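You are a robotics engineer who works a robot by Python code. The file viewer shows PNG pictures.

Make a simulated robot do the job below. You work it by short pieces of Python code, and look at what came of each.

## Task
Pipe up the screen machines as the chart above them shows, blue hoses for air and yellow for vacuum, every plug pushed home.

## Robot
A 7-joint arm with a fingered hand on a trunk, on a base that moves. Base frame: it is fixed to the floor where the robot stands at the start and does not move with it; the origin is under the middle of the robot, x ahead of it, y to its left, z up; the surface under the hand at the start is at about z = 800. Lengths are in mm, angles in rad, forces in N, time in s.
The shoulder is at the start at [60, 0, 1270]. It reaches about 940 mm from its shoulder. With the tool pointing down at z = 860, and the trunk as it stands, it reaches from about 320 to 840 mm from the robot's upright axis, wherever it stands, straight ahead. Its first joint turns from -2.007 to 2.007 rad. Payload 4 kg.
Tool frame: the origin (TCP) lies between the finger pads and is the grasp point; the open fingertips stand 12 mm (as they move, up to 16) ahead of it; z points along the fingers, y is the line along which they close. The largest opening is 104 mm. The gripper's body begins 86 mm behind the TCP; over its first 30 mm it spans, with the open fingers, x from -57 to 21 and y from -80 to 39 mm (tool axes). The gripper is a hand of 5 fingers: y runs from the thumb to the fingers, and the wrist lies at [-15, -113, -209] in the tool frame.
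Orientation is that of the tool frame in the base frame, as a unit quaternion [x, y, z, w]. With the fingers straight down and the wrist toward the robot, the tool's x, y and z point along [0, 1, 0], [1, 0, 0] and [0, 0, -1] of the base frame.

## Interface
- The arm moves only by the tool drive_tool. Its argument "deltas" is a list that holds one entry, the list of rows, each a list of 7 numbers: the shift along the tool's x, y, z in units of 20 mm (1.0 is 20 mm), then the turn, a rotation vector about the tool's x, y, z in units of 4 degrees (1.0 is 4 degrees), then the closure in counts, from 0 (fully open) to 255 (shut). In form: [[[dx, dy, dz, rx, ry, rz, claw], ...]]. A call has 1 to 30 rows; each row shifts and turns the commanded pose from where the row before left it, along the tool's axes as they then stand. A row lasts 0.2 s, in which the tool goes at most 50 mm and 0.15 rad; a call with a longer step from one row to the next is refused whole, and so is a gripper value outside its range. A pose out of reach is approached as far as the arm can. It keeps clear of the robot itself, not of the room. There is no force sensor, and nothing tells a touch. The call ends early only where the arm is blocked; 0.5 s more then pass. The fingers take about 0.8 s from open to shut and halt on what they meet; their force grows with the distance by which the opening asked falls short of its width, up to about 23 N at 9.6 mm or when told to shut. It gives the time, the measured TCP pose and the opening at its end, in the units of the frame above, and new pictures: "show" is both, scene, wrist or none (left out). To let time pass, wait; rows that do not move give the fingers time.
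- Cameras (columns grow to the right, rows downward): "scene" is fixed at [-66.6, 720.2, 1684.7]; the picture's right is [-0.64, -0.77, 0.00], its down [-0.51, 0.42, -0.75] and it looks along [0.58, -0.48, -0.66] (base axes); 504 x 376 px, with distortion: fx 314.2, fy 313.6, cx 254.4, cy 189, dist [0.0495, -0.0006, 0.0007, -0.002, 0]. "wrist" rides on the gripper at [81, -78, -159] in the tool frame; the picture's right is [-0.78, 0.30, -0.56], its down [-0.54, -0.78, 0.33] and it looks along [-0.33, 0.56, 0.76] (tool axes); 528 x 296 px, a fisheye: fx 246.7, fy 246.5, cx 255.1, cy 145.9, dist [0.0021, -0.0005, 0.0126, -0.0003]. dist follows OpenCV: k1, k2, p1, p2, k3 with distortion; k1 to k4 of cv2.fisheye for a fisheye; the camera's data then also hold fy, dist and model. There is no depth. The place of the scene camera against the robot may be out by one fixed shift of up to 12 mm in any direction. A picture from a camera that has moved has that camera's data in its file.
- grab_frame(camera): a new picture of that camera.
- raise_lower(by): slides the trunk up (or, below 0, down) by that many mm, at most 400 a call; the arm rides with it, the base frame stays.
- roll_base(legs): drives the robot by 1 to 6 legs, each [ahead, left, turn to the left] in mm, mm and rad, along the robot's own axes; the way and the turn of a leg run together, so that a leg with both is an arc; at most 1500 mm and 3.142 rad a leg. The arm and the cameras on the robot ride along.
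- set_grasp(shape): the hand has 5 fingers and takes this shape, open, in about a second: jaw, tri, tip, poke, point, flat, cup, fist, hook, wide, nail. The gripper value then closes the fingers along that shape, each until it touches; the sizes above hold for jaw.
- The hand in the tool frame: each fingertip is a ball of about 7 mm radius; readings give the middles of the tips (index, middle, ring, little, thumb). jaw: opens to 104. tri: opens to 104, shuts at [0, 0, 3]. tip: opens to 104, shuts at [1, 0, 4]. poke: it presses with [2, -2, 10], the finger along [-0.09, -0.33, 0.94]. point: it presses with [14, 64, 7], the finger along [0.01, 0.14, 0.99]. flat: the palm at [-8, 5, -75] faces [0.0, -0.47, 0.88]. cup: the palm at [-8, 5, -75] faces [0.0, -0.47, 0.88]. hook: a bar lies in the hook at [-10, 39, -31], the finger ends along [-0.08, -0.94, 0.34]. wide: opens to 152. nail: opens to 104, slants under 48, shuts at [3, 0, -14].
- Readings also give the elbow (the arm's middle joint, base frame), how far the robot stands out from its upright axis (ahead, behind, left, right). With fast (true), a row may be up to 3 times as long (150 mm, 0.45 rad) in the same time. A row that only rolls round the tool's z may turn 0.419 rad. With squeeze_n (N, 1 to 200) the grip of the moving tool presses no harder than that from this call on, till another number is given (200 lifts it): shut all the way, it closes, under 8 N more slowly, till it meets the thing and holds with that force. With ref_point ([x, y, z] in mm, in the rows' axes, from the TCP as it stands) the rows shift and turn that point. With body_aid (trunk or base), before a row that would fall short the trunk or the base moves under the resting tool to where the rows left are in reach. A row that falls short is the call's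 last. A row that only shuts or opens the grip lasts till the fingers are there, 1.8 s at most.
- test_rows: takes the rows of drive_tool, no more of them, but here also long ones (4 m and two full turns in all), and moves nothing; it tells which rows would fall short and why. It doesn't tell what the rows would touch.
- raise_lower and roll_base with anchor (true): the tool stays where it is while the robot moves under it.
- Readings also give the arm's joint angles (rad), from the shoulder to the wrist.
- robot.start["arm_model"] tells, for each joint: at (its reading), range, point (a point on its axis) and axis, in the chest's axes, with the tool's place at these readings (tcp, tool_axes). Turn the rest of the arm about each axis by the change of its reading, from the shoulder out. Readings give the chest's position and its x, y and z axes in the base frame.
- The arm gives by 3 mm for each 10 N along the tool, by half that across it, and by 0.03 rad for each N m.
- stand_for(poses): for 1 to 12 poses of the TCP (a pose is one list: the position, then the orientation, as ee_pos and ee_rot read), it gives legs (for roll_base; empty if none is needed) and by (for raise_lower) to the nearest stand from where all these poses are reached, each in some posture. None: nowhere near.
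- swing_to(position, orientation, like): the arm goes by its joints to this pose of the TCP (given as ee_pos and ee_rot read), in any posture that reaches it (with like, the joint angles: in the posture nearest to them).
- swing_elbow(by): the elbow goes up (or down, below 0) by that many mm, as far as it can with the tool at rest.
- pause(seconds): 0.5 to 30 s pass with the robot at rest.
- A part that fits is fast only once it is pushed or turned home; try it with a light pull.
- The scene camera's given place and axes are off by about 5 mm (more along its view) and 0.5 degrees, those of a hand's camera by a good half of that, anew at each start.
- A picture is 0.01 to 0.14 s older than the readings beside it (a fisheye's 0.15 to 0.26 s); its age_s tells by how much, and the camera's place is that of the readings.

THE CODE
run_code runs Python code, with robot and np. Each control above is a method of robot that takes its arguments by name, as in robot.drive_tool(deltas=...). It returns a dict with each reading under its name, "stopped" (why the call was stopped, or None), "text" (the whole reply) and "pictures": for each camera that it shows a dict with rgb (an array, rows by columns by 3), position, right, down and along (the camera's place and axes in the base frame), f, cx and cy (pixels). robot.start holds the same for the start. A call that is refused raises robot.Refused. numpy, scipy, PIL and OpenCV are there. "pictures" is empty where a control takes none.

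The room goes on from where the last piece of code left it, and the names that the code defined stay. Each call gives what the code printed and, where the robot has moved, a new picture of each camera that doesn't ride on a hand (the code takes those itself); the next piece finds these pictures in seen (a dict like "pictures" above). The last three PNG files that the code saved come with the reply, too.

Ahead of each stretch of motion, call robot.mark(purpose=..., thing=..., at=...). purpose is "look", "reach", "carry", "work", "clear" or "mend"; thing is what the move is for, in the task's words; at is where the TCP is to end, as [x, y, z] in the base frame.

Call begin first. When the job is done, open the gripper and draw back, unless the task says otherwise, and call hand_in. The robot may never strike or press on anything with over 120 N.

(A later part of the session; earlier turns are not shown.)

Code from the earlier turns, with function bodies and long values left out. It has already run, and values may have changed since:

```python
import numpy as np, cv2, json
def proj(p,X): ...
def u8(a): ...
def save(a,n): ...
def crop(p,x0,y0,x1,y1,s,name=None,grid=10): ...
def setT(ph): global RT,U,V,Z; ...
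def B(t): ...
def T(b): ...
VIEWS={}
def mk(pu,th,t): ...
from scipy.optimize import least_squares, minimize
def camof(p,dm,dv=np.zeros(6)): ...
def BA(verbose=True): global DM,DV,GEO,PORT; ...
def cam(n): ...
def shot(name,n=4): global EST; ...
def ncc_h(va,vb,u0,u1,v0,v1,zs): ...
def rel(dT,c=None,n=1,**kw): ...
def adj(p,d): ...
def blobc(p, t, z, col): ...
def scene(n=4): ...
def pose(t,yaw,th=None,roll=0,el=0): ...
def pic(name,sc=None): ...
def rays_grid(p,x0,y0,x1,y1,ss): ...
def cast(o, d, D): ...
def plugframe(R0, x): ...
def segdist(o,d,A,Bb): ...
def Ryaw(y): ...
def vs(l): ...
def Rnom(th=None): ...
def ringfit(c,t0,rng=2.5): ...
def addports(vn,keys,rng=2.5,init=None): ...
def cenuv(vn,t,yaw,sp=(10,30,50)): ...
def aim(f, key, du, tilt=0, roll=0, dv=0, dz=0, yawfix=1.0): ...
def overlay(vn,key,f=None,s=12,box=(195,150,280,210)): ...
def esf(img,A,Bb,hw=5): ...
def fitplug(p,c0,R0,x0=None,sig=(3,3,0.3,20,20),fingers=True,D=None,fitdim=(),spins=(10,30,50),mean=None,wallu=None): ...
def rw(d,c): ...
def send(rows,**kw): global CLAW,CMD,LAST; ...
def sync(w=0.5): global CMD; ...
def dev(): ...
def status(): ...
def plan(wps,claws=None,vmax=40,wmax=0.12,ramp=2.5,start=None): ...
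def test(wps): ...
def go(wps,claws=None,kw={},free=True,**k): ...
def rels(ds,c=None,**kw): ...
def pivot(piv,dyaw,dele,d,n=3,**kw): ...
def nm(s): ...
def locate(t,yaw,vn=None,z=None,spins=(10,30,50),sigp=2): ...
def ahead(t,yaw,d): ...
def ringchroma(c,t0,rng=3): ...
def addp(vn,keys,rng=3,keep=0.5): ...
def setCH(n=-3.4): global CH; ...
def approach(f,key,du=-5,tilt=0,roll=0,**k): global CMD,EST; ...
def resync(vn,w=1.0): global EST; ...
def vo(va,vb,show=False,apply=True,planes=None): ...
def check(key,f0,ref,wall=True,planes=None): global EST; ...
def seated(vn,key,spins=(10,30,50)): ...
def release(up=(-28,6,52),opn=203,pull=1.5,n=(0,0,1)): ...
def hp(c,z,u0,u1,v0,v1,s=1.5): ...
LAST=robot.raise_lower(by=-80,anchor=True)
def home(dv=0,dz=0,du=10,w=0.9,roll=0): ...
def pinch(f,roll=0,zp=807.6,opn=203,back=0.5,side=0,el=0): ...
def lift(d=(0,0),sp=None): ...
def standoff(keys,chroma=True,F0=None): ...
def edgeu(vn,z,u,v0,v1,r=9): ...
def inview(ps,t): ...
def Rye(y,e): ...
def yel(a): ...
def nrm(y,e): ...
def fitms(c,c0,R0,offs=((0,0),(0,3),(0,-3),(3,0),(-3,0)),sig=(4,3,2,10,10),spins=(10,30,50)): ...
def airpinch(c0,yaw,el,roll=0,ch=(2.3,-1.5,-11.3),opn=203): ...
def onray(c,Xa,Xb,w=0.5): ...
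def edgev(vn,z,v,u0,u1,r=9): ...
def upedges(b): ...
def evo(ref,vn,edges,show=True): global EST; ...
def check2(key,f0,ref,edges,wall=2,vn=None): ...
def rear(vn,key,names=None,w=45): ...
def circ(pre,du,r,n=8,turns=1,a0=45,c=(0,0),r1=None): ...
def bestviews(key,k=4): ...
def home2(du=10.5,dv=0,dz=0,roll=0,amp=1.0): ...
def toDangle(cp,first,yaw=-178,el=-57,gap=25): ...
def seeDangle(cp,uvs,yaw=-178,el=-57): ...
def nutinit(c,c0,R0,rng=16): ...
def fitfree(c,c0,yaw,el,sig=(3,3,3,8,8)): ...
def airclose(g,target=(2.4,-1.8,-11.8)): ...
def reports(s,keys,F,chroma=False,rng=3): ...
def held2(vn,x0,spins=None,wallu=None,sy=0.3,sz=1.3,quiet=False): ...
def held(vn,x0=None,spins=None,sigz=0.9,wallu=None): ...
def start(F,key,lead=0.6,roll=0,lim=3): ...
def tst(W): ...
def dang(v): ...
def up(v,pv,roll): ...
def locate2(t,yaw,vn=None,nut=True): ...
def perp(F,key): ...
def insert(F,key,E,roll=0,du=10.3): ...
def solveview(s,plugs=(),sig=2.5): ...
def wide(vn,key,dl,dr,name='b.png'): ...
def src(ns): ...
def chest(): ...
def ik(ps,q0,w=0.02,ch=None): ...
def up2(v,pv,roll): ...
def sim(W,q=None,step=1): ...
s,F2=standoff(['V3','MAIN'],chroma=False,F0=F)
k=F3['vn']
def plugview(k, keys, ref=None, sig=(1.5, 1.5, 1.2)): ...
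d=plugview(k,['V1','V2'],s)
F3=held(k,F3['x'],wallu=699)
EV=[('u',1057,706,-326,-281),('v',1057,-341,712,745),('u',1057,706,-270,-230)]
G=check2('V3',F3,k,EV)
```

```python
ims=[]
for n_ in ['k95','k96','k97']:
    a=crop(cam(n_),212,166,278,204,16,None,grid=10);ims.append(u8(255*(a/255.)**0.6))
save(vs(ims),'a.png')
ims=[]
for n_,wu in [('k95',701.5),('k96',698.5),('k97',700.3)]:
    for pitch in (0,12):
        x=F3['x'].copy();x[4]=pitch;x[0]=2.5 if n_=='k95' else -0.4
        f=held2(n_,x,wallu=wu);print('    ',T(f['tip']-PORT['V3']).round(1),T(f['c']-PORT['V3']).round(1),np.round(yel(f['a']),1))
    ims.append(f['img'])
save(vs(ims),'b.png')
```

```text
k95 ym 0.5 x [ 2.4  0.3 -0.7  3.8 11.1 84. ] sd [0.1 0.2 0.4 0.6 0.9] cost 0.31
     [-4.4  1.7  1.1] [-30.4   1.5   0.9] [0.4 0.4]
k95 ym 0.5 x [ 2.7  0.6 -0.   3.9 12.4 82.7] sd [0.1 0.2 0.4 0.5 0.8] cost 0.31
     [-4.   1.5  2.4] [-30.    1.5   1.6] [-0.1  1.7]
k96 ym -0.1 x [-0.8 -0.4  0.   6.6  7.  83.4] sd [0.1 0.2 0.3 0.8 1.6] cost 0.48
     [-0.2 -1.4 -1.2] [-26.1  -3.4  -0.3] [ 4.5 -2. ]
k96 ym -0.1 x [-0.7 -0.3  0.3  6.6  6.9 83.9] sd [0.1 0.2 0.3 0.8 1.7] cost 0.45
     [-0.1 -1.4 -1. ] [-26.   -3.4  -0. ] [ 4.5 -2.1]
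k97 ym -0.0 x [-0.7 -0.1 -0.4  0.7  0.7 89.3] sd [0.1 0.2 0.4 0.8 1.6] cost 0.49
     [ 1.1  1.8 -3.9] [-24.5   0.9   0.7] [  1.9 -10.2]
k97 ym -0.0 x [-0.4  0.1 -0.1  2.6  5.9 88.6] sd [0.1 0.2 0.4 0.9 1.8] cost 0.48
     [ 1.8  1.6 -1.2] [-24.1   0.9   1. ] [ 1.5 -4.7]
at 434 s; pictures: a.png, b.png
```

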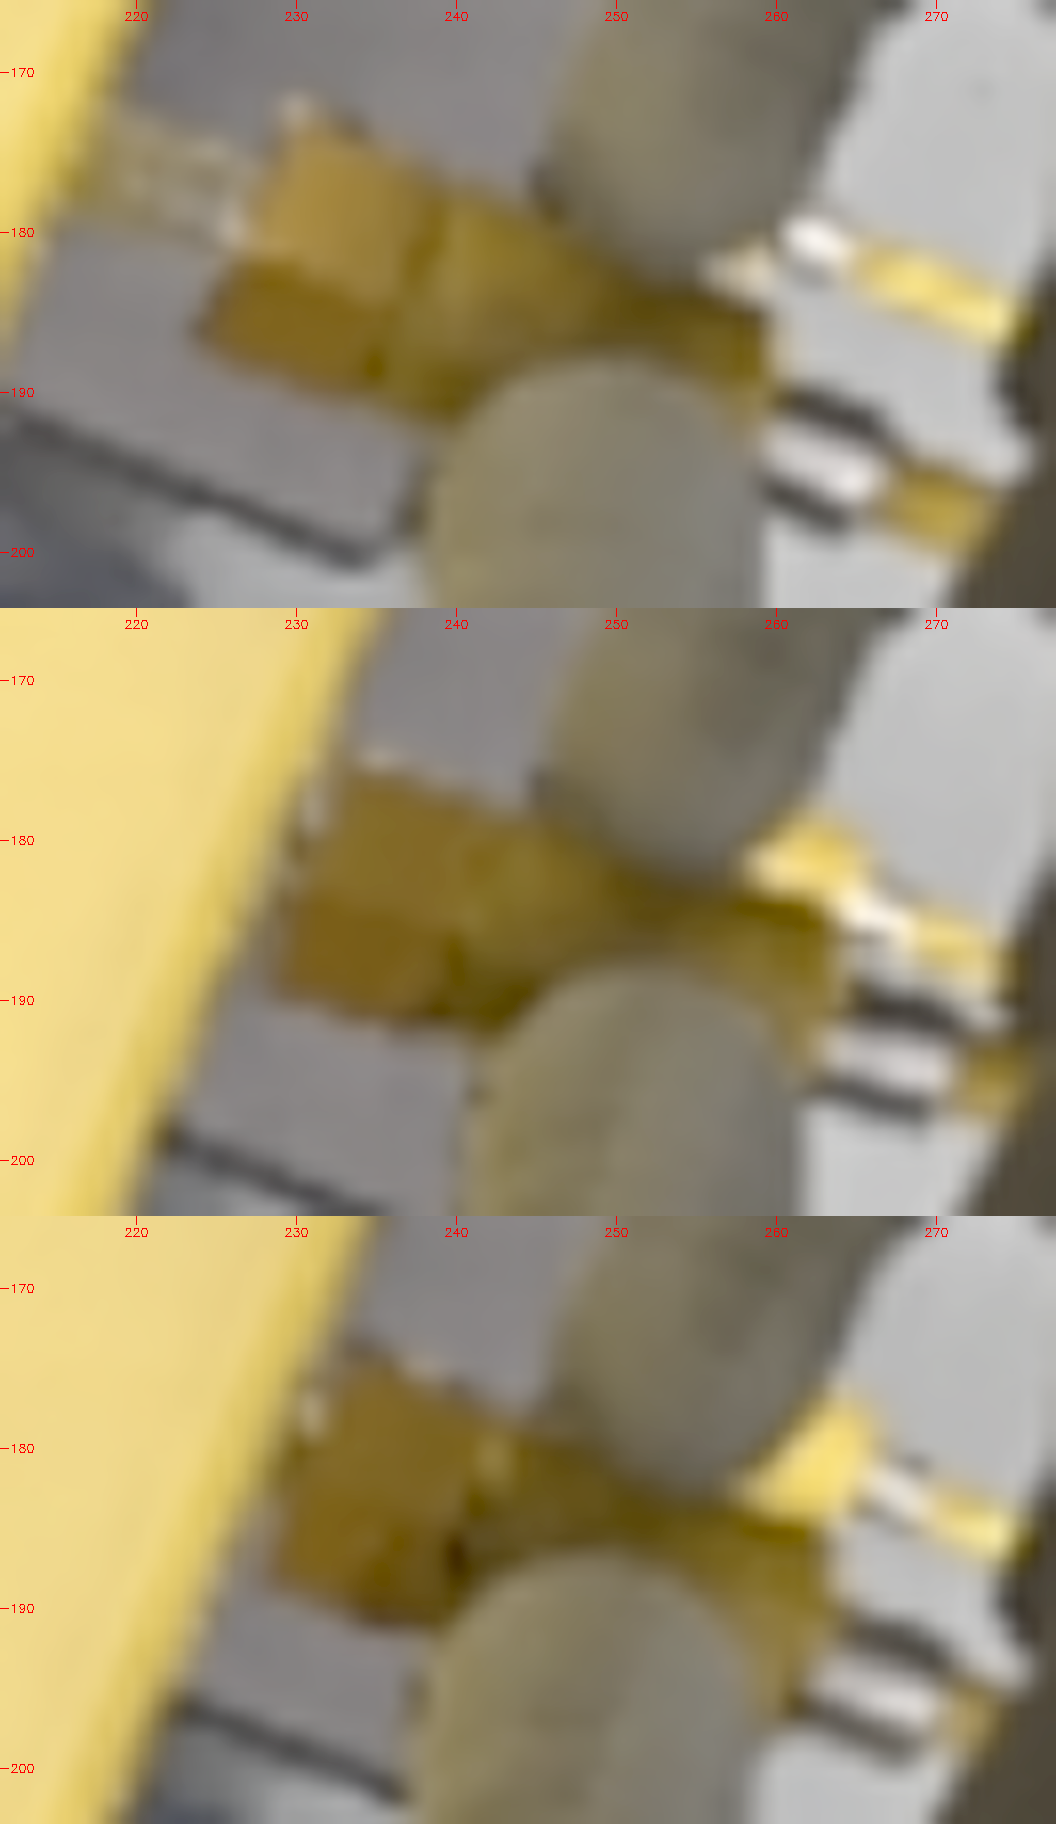

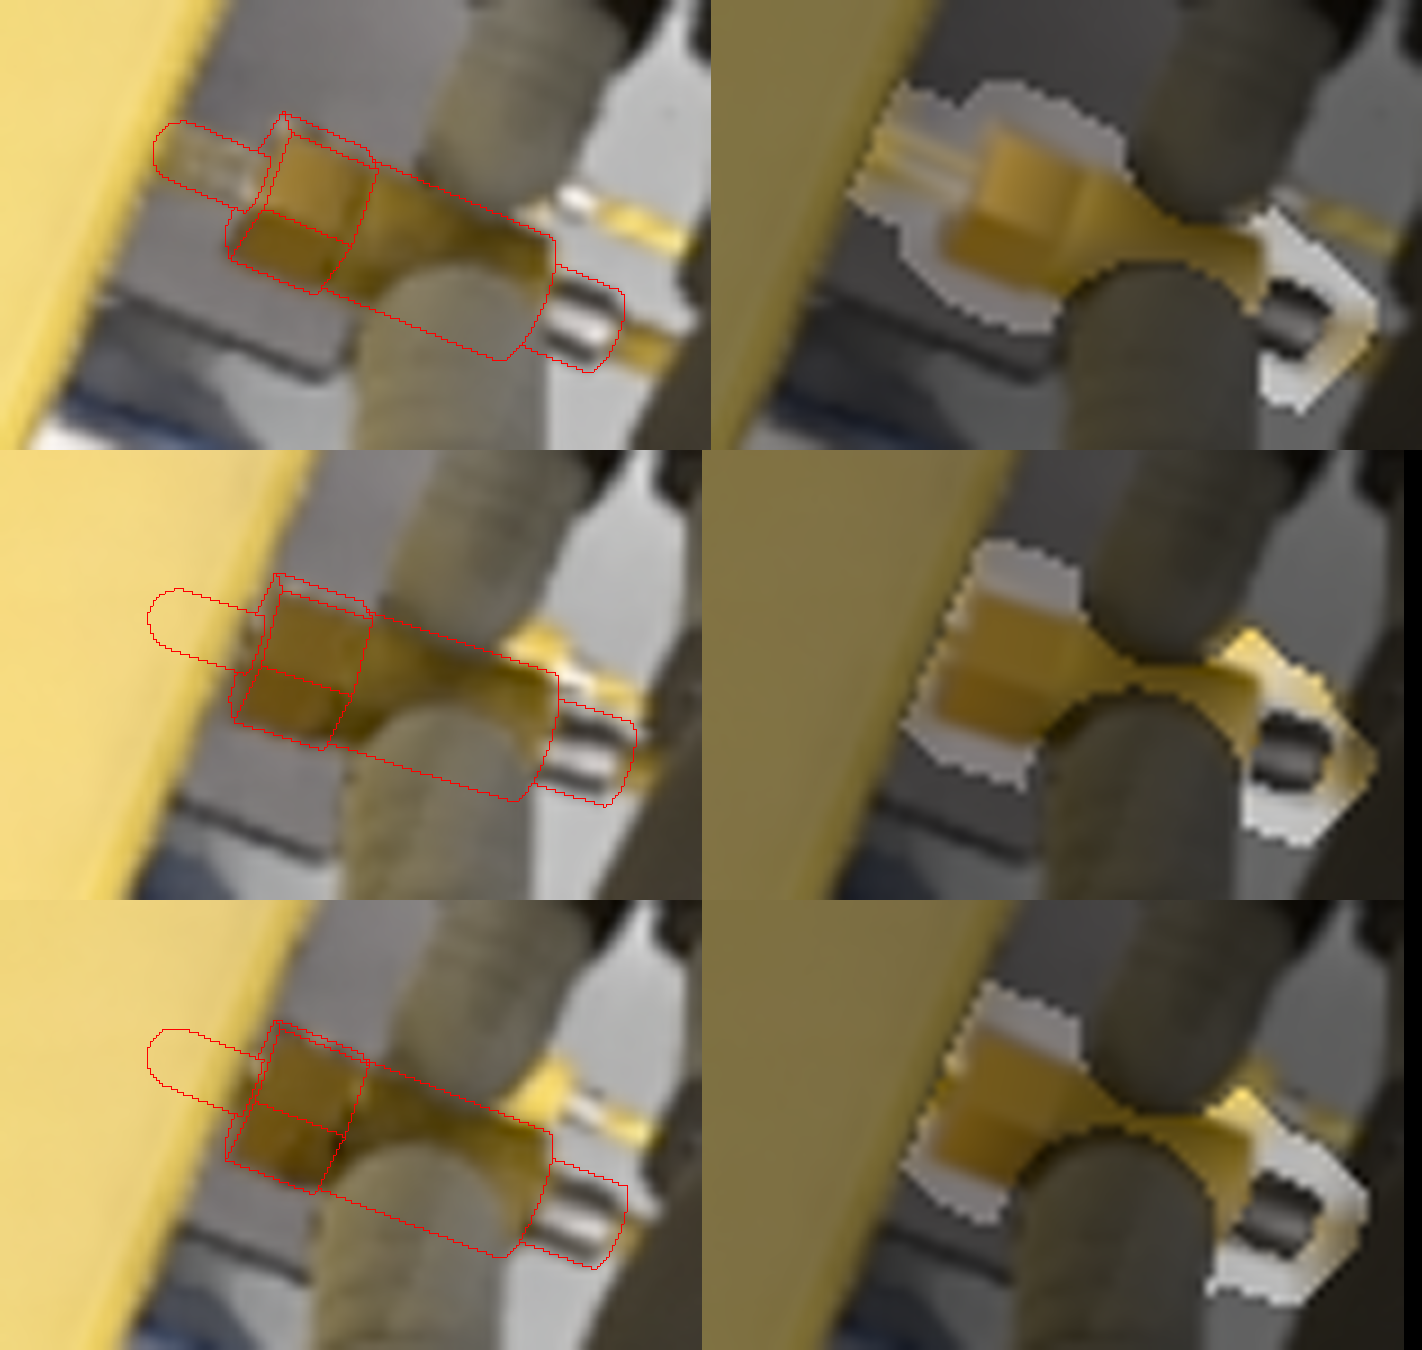

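```python
pivot(f['c'],0,4,[-1.0,-0.2,-0.7],n=2)
rels([[1.5,0,0],[1.5,0,0],[1.0,0.3,0],[0,0,0]])
EV=[('u',1057,706,-326,-281),('v',1057,-341,712,745)]
G=check2('V3',f,k,EV);print(perp(G,'V3'));plugview(G['vn'],['V1','V2'],k);wide(G['vn'],'V3',90,15)
```

```text
t 434.7 pinch [ 679.8 -316.3 1016.5] yaw 1.4 el -7.1 roll 24.3 gap 4.2 dev [0.3 0.  0.7] [-0.23 -0.06 -0.16] q [-0.075, 0.913, -0.372, 0.846, 0.187, 1.134, 1.194] [4.6, 8.0, -13.3] [4.2, -12.0, -14.9]
t 435.6 pinch [ 680.9 -317.8 1016.9] yaw 1.4 el -7.1 roll 24.3 gap 3.9 dev [-2.6 -1.9  1.1] [-0.23 -0.06 -0.16] q [-0.072, 0.922, -0.37, 0.827, 0.187, 1.143, 1.197] [4.6, 8.0, -13.3] [3.2, -11.9, -14.7]
evo [-0.5  0.7 -0. ] res [-0.   0.1]
k98 x [-1.4 -0.2 -0.2  2.7  0.2 85.8] ym -0.0 cost 0.38 tip [ 705.8 -312.  1010.7] centre [ 680.  -313.6 1013.2] yaw 3.7 el -5.7
   tip-port [-0.2  1.3 -3.3] centre-port [-26.1  -0.4  -0.7] dev [-2.7 -1.6 -0.6]
(-0.3957205085475533, 1.2461862262811891, array([0.99999229, 0.00392638]))
k98 V1 centre-port [-17.5  -1.1   0.3] [-0.5 -1.1  0.3  0.3  0.6 25.2] cost 0.73
k95 V1 centre-port [-17.6  -0.1  -0. ] [-0.6 -0.1 -0.   0.4  0.5 26.1] cost 0.76
k98 V2 centre-port [-16.6  -0.9   0.2] [ 0.4 -0.9  0.2  1.7 -0.3 28.9] cost 0.78
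k95 V2 centre-port [-17.   -0.3   0.3] [ 0.  -0.3  0.3  1.4 -0.9 28.5] cost 0.72
shift [-0.1  0.5  0.6] res [-0.8  0.1  0.7 -0.1] sd [0.2 0.3 1. ]
at 436 s; pictures: scene, a.png, b.png
```

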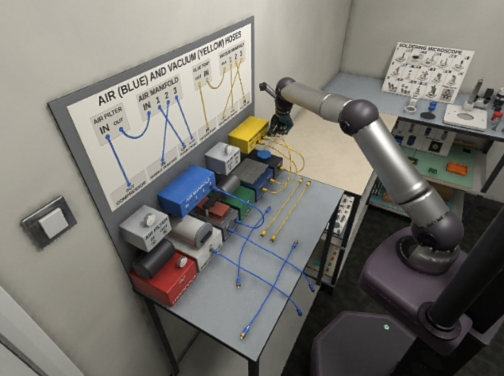

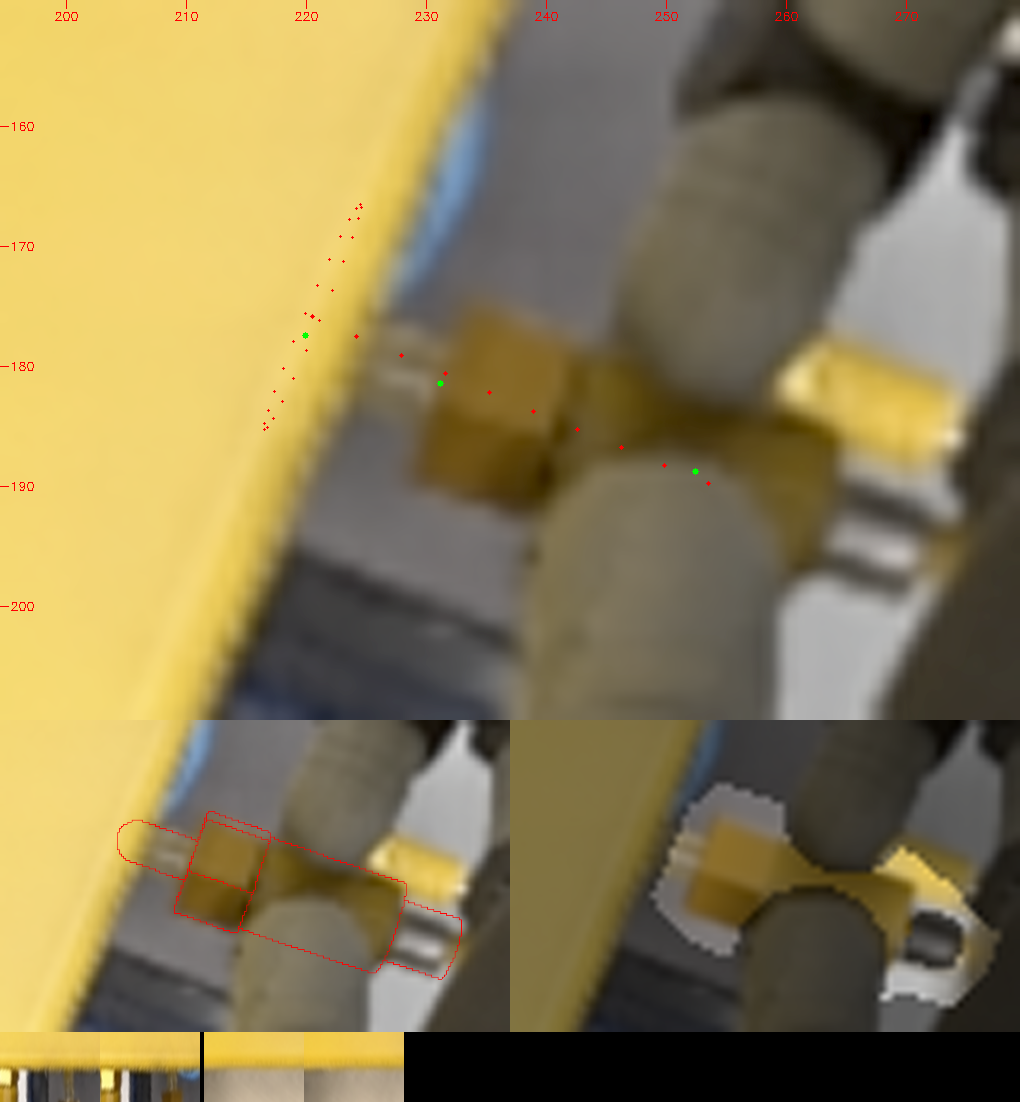

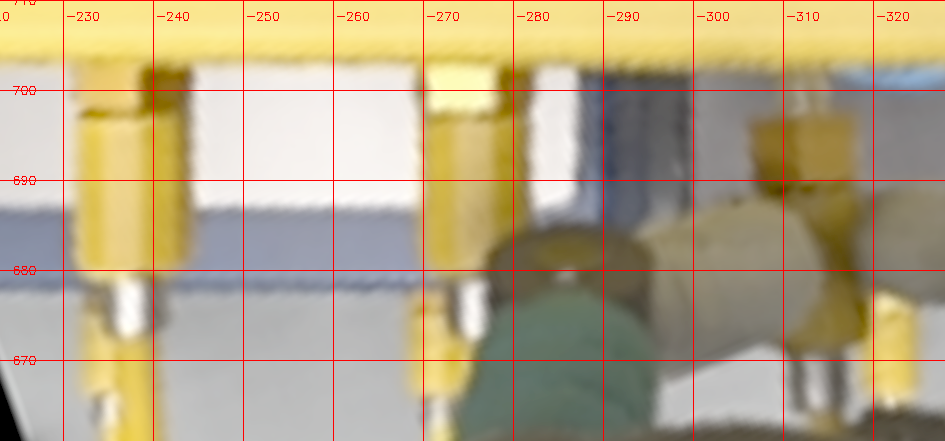

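```python
rels([[-3.5,0,0],[-2,0,0]])
pivot(G['c']-2*U,0,5.5,[-2.0,-1.0,1.0],n=2)
rels([[1.5,0,0],[0,0,0]])
G=check2('V3',G,k,EV);print(perp(G,'V3'));plugview(G['vn'],['V1','V2'],k);wide(G['vn'],'V3',90,15)
```

```text
t 436.7 pinch [ 679.  -315.6 1016.3] yaw 1.5 el -6.9 roll 24.4 gap 3.3 dev [1.  0.4 0.4] [-0.17 -0.21 -0.06] q [-0.079, 0.906, -0.37, 0.857, 0.187, 1.126, 1.196] [5.3, 6.9, -12.9] [4.2, -10.9, -14.4]
t 437.7 pinch [ 676.5 -316.9 1017.9] yaw 1.7 el -1.7 roll 24.7 gap 3.0 dev [0.8 0.1 1.1] [0.12 0.08 0.09] q [-0.07, 0.843, -0.349, 0.983, 0.222, 0.986, 1.168] [5.3, 6.9, -12.9] [4.9, -11.3, -14.4]
t 438.4 pinch [ 678.6 -316.3 1017.2] yaw 1.7 el -1.7 roll 24.7 gap 3.0 dev [1.3 0.7 0.4] [0.12 0.08 0.09] q [-0.07, 0.845, -0.349, 0.977, 0.222, 0.986, 1.169] [5.3, 6.9, -12.9] [4.9, -11.3, -14.4]
evo [-0.2 -0.4  0. ] res [-0. -0.]
k99 x [-1.3  0.5 -0.9  0.1  4.1 86.1] ym 0.2 cost 0.38 tip [ 702.9 -311.5 1015.2] centre [ 676.9 -311.5 1014.3] yaw -0.1 el 2.0
   tip-port [-3.2  1.7  1.3] centre-port [-29.2   1.7   0.4] dev [ 0.2  0.5 -0.1]
(1.721437047862921, 1.69070387559548, array([0.99999645, 0.00266373]))
k99 V1 centre-port [-18.   -0.9   0.1] [-1.  -0.9  0.1  1.1  1.3 26.3] cost 0.66
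k95 V1 centre-port [-17.6  -0.1  -0. ] [-0.6 -0.1 -0.   0.4  0.5 26.1] cost 0.76
k99 V2 centre-port [-17.1  -0.7   0.1] [-0.1 -0.7  0.1  2.  -1.2 29.2] cost 0.63
k95 V2 centre-port [-17.   -0.3   0.3] [ 0.  -0.3  0.3  1.4 -0.9 28.5] cost 0.72
shift [0.3 0.4 0.5] res [-0.8  0.2  0.7 -0.1] sd [0.2 0.3 1. ]
at 438 s; pictures: scene, a.png, b.png
```

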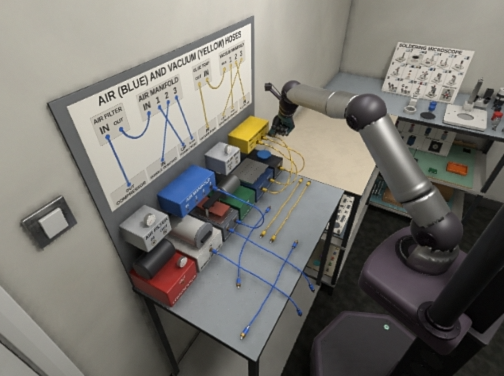

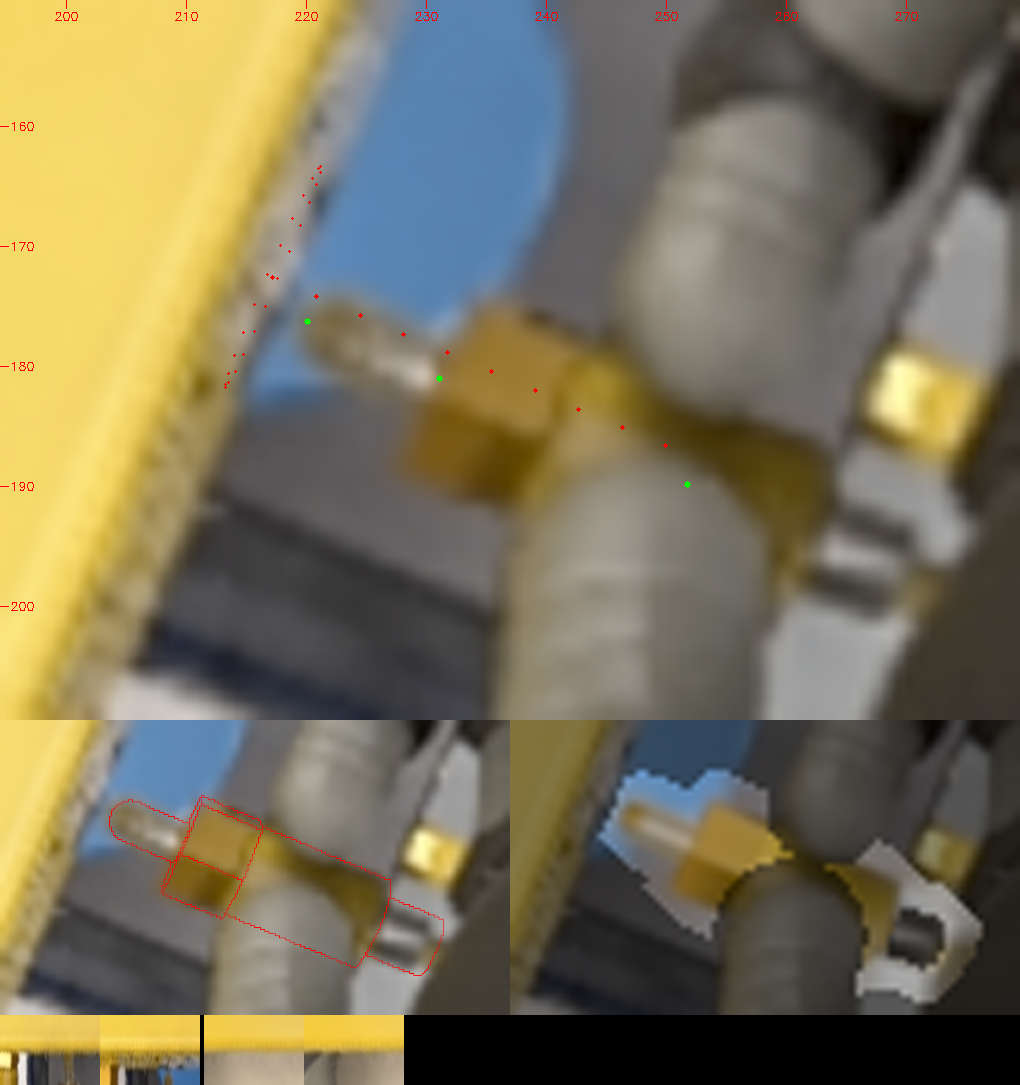

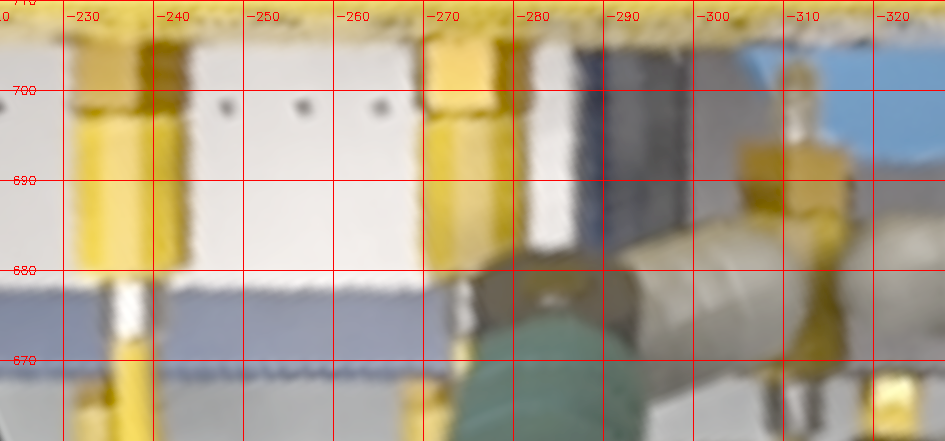

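```python
f=held2(G['vn'],G['x'],sz=4);print(T(f['tip']-PORT['V3']).round(1),T(f['c']-PORT['V3']).round(1))
rels([[0.8,-1.2,-0.2],[0.8,0,0],[0,0,0]])
G=check2('V3',G,k,EV);print(perp(G,'V3'));plugview(G['vn'],['V1','V2'],k);wide(G['vn'],'V3',90,15)
```

```text
k99 ym 0.2 x [-1.4  0.4 -1.1 -0.6  3.1 85.2] sd [0.1 0.2 0.5 0.7 1.4] cost 0.39
[-3.2  1.5  0.6] [-29.2   1.7   0.2]
t 439.1 pinch [ 679.9 -317.5 1015.2] yaw 1.7 el -1.6 roll 24.8 gap 3.0 dev [ 1.1  0.7 -1.5] [0.24 0.04 0.12] q [-0.066, 0.852, -0.347, 0.967, 0.223, 0.99, 1.169] [5.3, 6.9, -12.9] [4.9, -11.3, -14.4]
evo [-0.5 -0.3  0. ] res [-0. -0.]
k100 x [-1.2  0.6 -0.6  0.5  4.8 85.9] ym 0.2 cost 0.44 tip [ 704.4 -313.1 1014.2] centre [ 678.5 -313.  1012.9] yaw -0.1 el 2.9
   tip-port [-1.6  0.1  0.3] centre-port [-27.6   0.2  -1. ] dev [-0.   0.3 -1.6]
(0.16155171012769165, 0.13226897688841124, array([0.99992862, 0.01194782]))
k100 V1 centre-port [-17.8  -1.6   0.1] [-0.8 -1.6  0.1  0.7  2.2 26.7] cost 0.58
k95 V1 centre-port [-17.6  -0.1  -0. ] [-0.6 -0.1 -0.   0.4  0.5 26.1] cost 0.76
k100 V2 centre-port [-17.   -1.2   0.2] [-0.  -1.2  0.2  1.6 -0.4 28.9] cost 0.65
k95 V2 centre-port [-17.   -0.3   0.3] [ 0.  -0.3  0.3  1.4 -0.9 28.5] cost 0.72
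shift [0.2 0.8 1.1] res [-0.7  0.7  0.6 -0.6] sd [0.2 0.3 1. ]
at 439 s; pictures: scene, a.png, b.png
```

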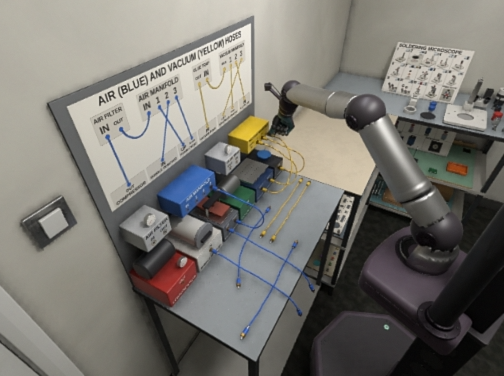

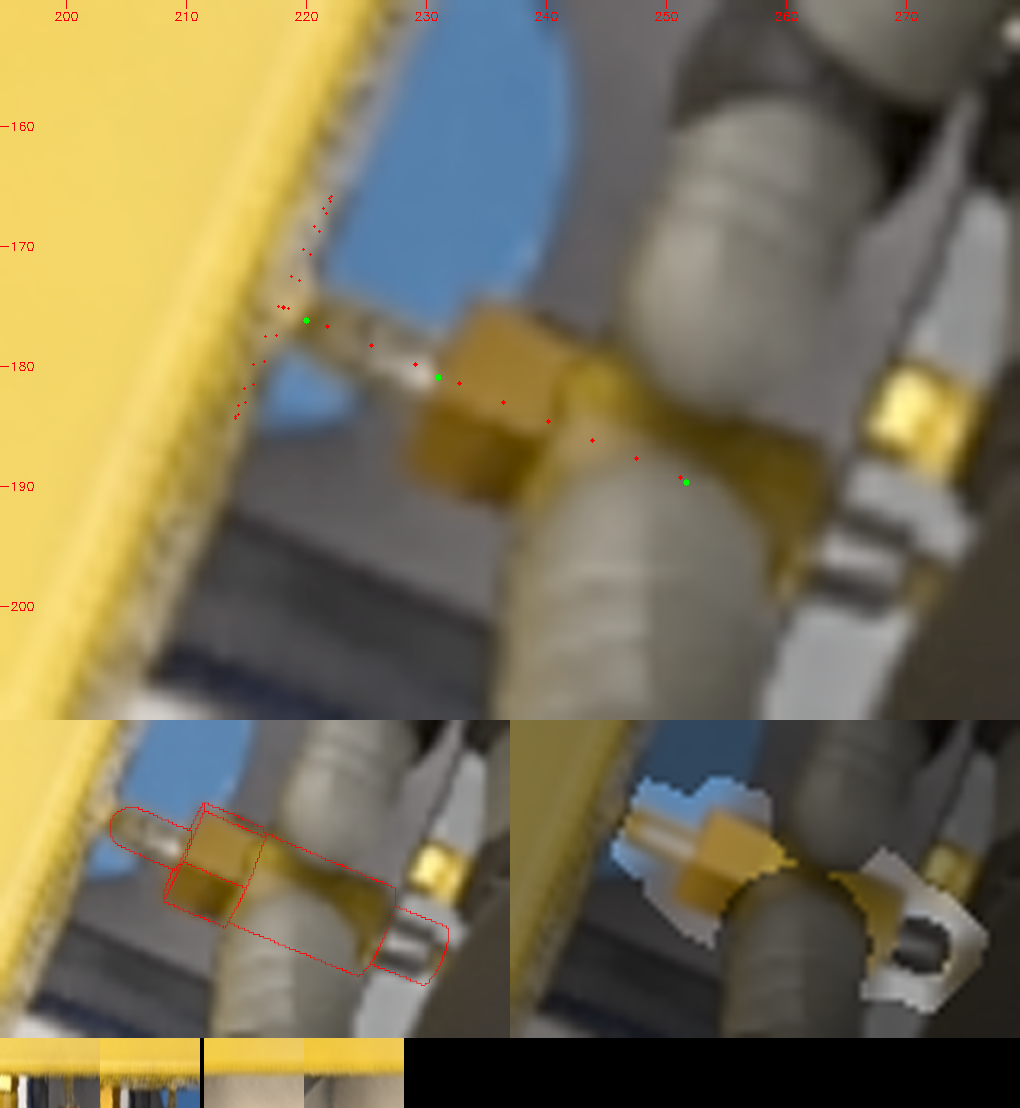

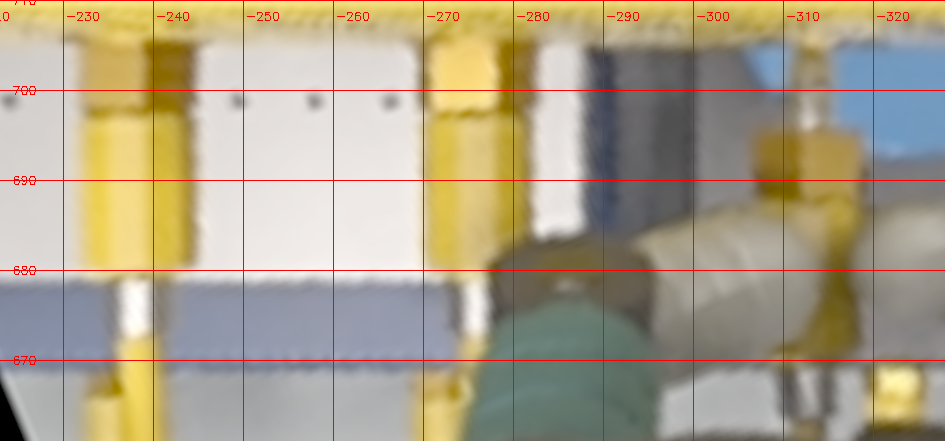

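```python
rels([[1.5,-0.3,0.2],[1.5,0,0],[2.0,0.3,0],[0,0,0]])
G=check2('V3',G,k,EV);print(perp(G,'V3'));plugview(G['vn'],['V1','V2'],k);wide(G['vn'],'V3',90,15)
```

```text
t 440.1 pinch [ 683.3 -318.3 1016.7] yaw 1.6 el -1.5 roll 24.5 gap 3.2 dev [-0.6 -0.1 -0.1] [-0.04 -0.11  0.02] q [-0.065, 0.866, -0.347, 0.944, 0.223, 1.0, 1.173] [5.3, 6.9, -12.9] [4.9, -11.3, -14.4]
evo [-1.1  0.7 -0. ] res [-0.1  0.1]
k101 x [-0.9  0.5 -1.   1.7  9.3 82.8] ym 0.2 cost 0.44 tip [ 707.5 -313.9 1017.5] centre [ 681.8 -313.5 1014. ] yaw -0.9 el 7.6
   tip-port [ 1.5 -0.7  3.6] centre-port [-24.3  -0.3   0.1] dev [-2.  -0.3 -0.2]
(-0.29220797724153047, -0.6417723823255105, array([0.99993727, 0.01120114]))
k101 V1 centre-port [-17.9  -1.   -0. ] [-0.9 -1.  -0.   0.5  2.2 25.7] cost 0.57
k95 V1 centre-port [-17.6  -0.1  -0. ] [-0.6 -0.1 -0.   0.4  0.5 26.1] cost 0.76
k101 V2 centre-port [-17.2  -0.7   0.2] [-0.2 -0.7  0.2  1.6 -0.4 29.6] cost 0.69
k95 V2 centre-port [-17.   -0.3   0.3] [ 0.  -0.3  0.3  1.4 -0.9 28.5] cost 0.72
shift [0.3 0.4 0.8] res [-0.6  0.5  0.5 -0.4] sd [0.2 0.3 1. ]
at 440 s; pictures: scene, a.png, b.png
```

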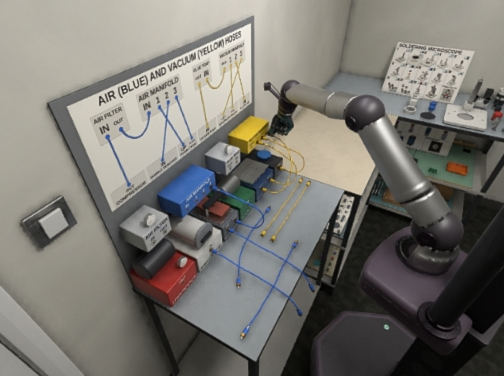

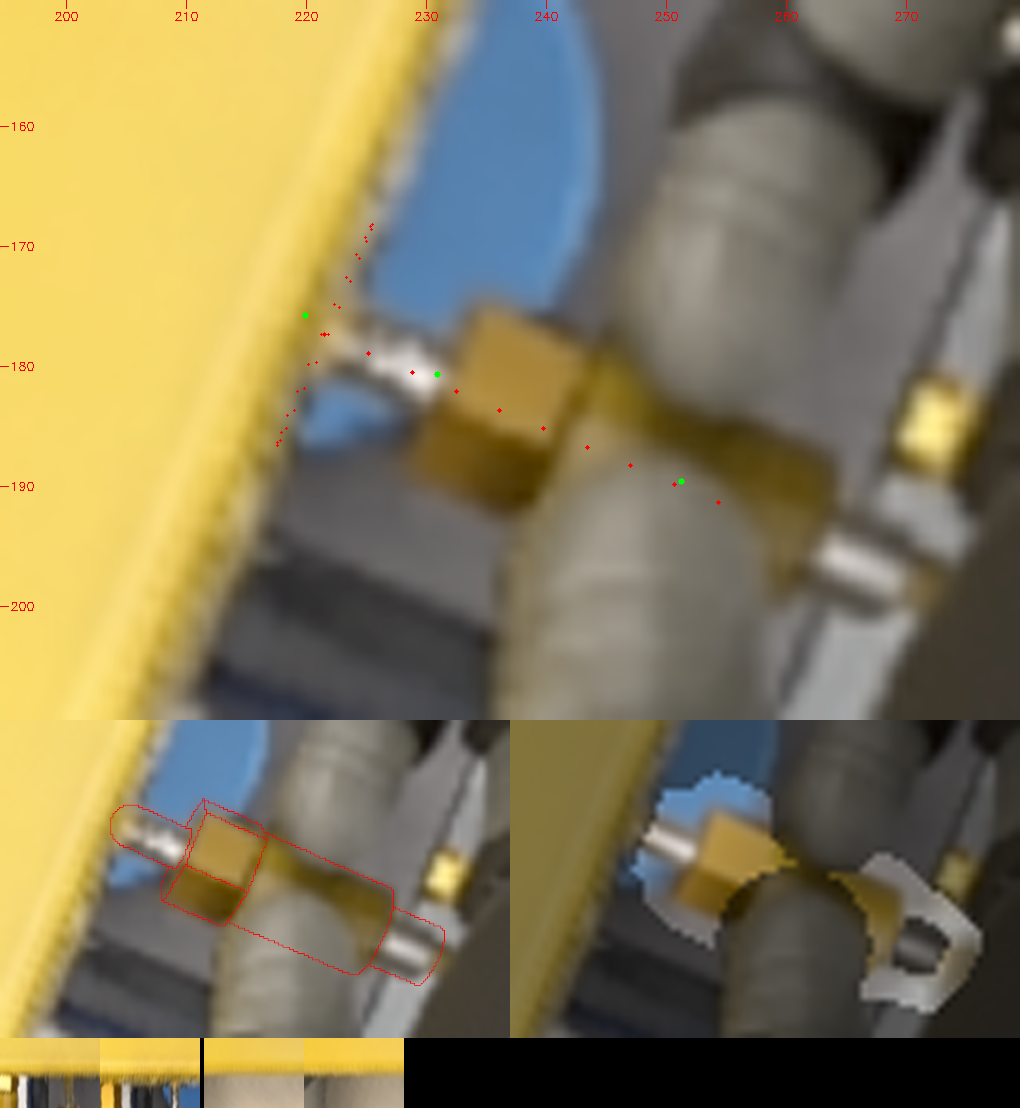

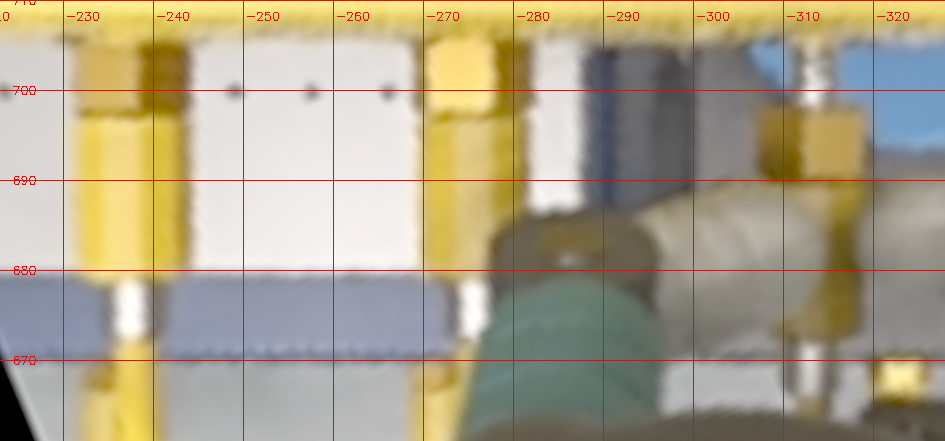

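```python
home2(10.0,0.4,0.5,roll=25)
H=check2('V3',G,k,EV);wide(H['vn'],'V3',90,15)
```

```text
t 442.3 pinch [ 691.9 -318.9 1019.5] yaw 1.4 el -1.5 roll 24.6 gap 3.3 dev [-1.9 -2.2  1.7] [ 0.01 -0.07 -0.2 ] q [-0.063, 0.894, -0.347, 0.89, 0.223, 1.026, 1.187] [4.5, 8.7, -14.6] [4.3, -12.6, -14.0]
evo [-0.4  0.5 -0. ] res [-0.   0.1]
k102 x [-3.2  0.6 -1.5  2.1  5.7 80.6] ym -0.0 cost 0.33 tip [ 714.4 -312.9 1018.1] centre [ 688.5 -313.3 1016.1] yaw 0.8 el 4.4
   tip-port [8.3 0.3 4.2] centre-port [-17.6  -0.1   2.2] dev [-2.9 -1.8  1.2]
at 442 s; pictures: scene, a.png, b.png
```

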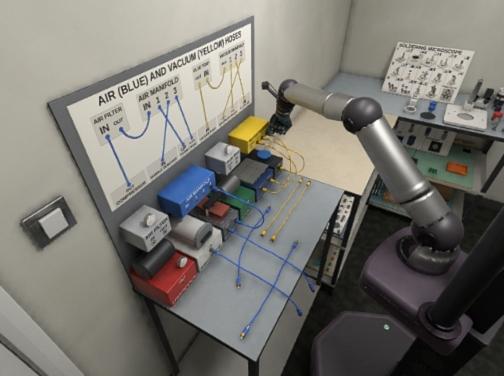

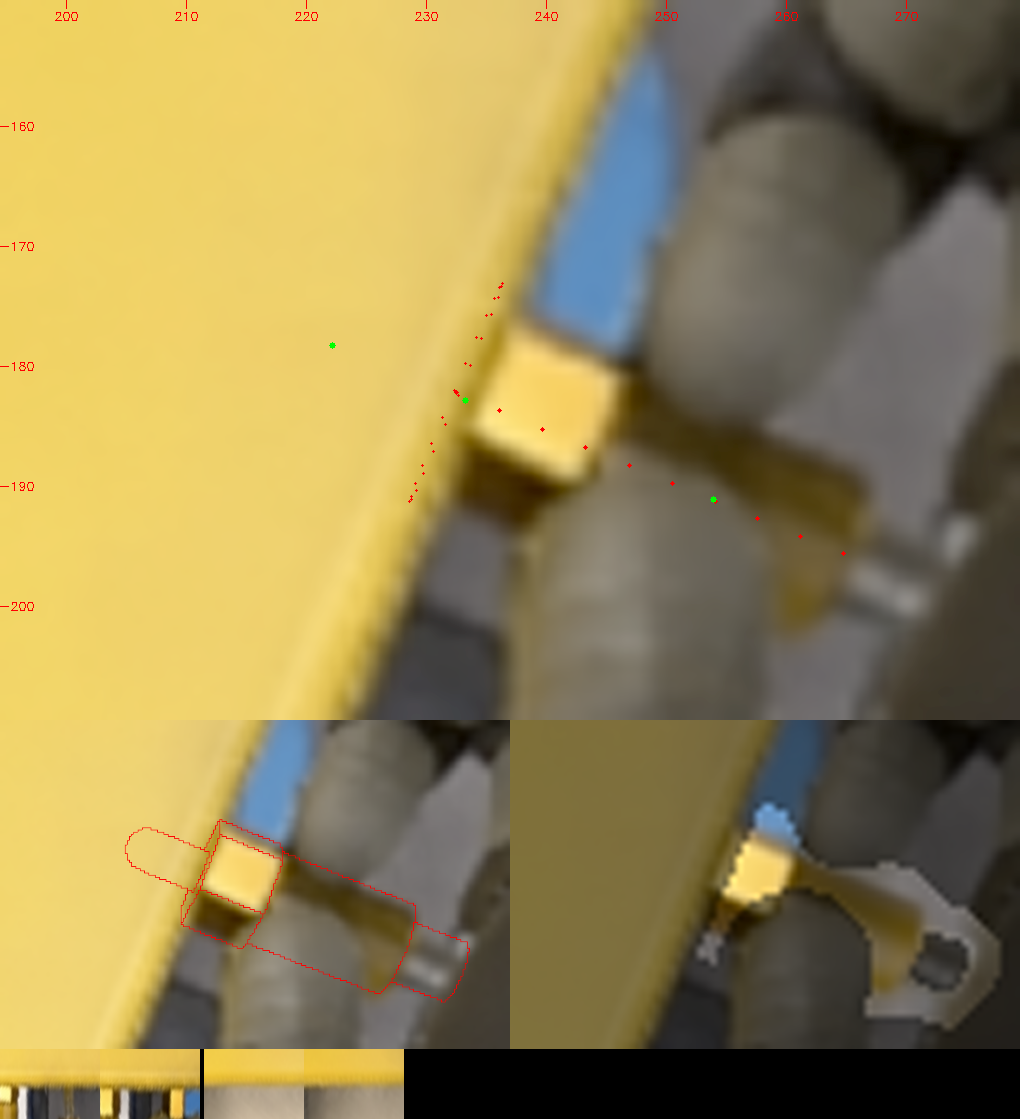

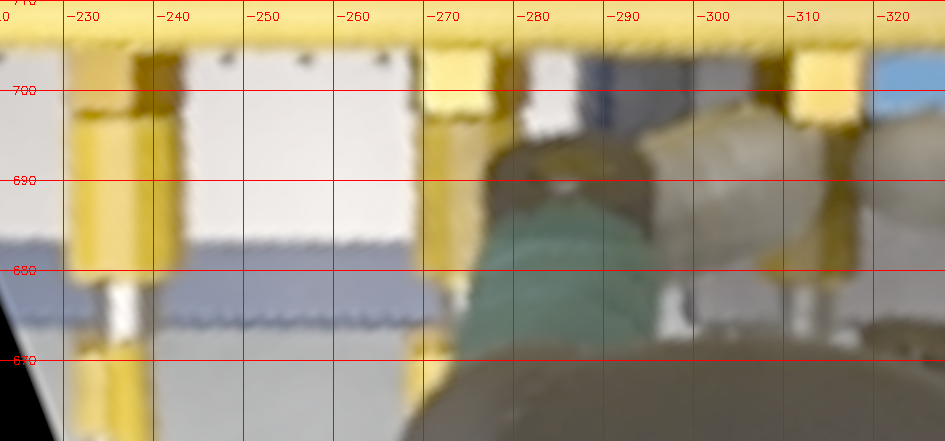

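```python
rels([[0.8,0.8,-0.5],[0.7,0.3,0.3],[0,0,0]])
H=check2('V3',H,k,EV);wide(H['vn'],'V3',90,15)
```

```text
t 443.2 pinch [ 692.  -319.1 1019.7] yaw 1.4 el -1.5 roll 24.6 gap 3.3 dev [-3.4 -3.4  2.1] [ 0.01 -0.07 -0.2 ] q [-0.065, 0.895, -0.349, 0.885, 0.222, 1.03, 1.189] [4.5, 8.7, -14.6] [4.4, -11.9, -14.4]
evo [-0.6  0.6 -0. ] res [-0.   0.1]
k103 x [-3.5  0.2 -1.3  3.4  3.1 81.2] ym -0.4 cost 0.35 tip [ 714.1 -312.3 1017.5] centre [ 688.2 -313.7 1016.4] yaw 3.1 el 2.6
   tip-port [8.1 0.9 3.6] centre-port [-17.9  -0.5   2.5] dev [-4.4 -2.9  1.6]
at 443 s; pictures: scene, a.png, b.png
```

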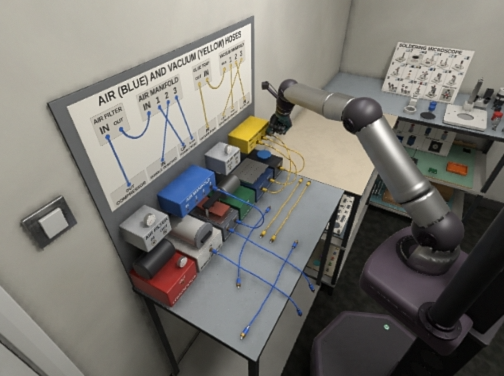

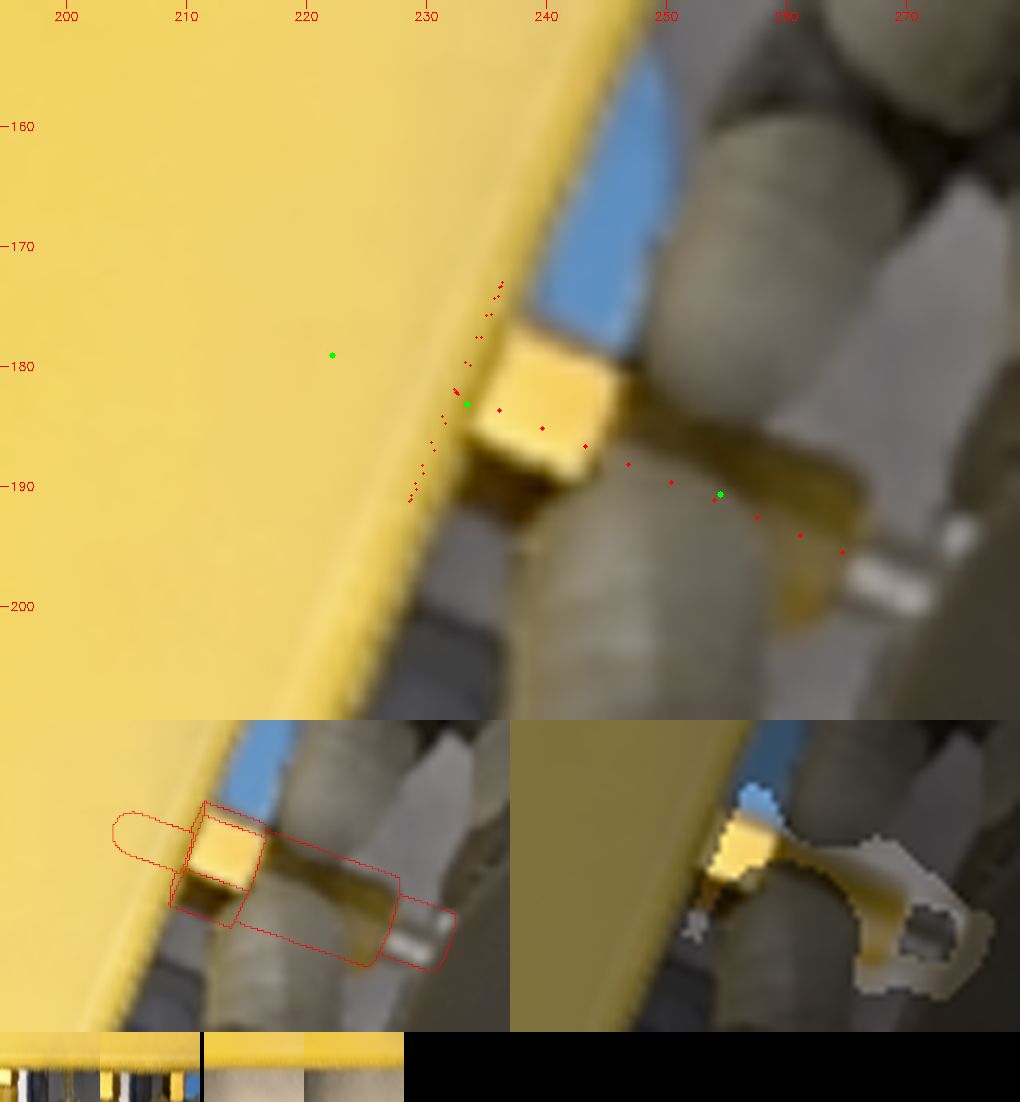

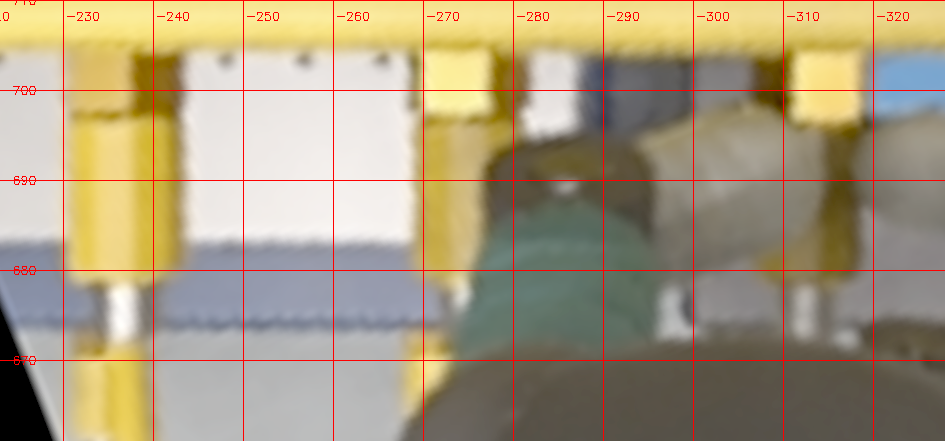

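```python
mk('clear','yellow hose plug in VACUUM MANIFOLD 3',[660,-332,1072])
release(up=(-30,-16,54),opn=209,n=(0,-0.42,0.91))
vn=nm('r');shot(vn);[seated(vn,k_) for k_ in ('V1','V2','V3')];wide(vn,'V3',90,20)
crop(cam(vn),0,0,528,296,3,'a.png',grid=20);None
```

```text
t 444.0 pinch [ 691.8 -318.5 1019.9] yaw 1.6 el -1.4 roll 24.5 gap 3.1 dev [ 2.3 -2.1  1.8] [-0.06 -0.22 -0.01] q [-0.065, 0.883, -0.347, 0.906, 0.223, 1.018, 1.183] [4.5, 8.7, -14.6] [4.4, -11.9, -14.4]
t 445.7 pinch [ 661.5 -331.8 1072.2] yaw 1.7 el -1.7 roll 24.6 gap 18.9 dev [1.6 0.7 0.1] [0.01 0.11 0.08] q [-0.031, 0.785, -0.353, 0.92, 0.216, 1.101, 1.136] [2.4, 16.5, -13.3] [2.4, -18.4, -14.7]
r104 V1 centre-port [-19.   -0.7   0. ] [-2.  -0.7  0.   1.5  0.9 25.9] cost 0.64
r104 V2 centre-port [-18.7  -0.4  -0. ] [-1.7 -0.4 -0.   0.8 -0.9 27.7] cost 0.70
r104 V3 centre-port [-19.5  -0.2   0.1] [ -2.5  -0.2   0.1   0.1  -0.3 -13. ] cost 0.52
at 446 s; pictures: scene, b.png, a.png
```

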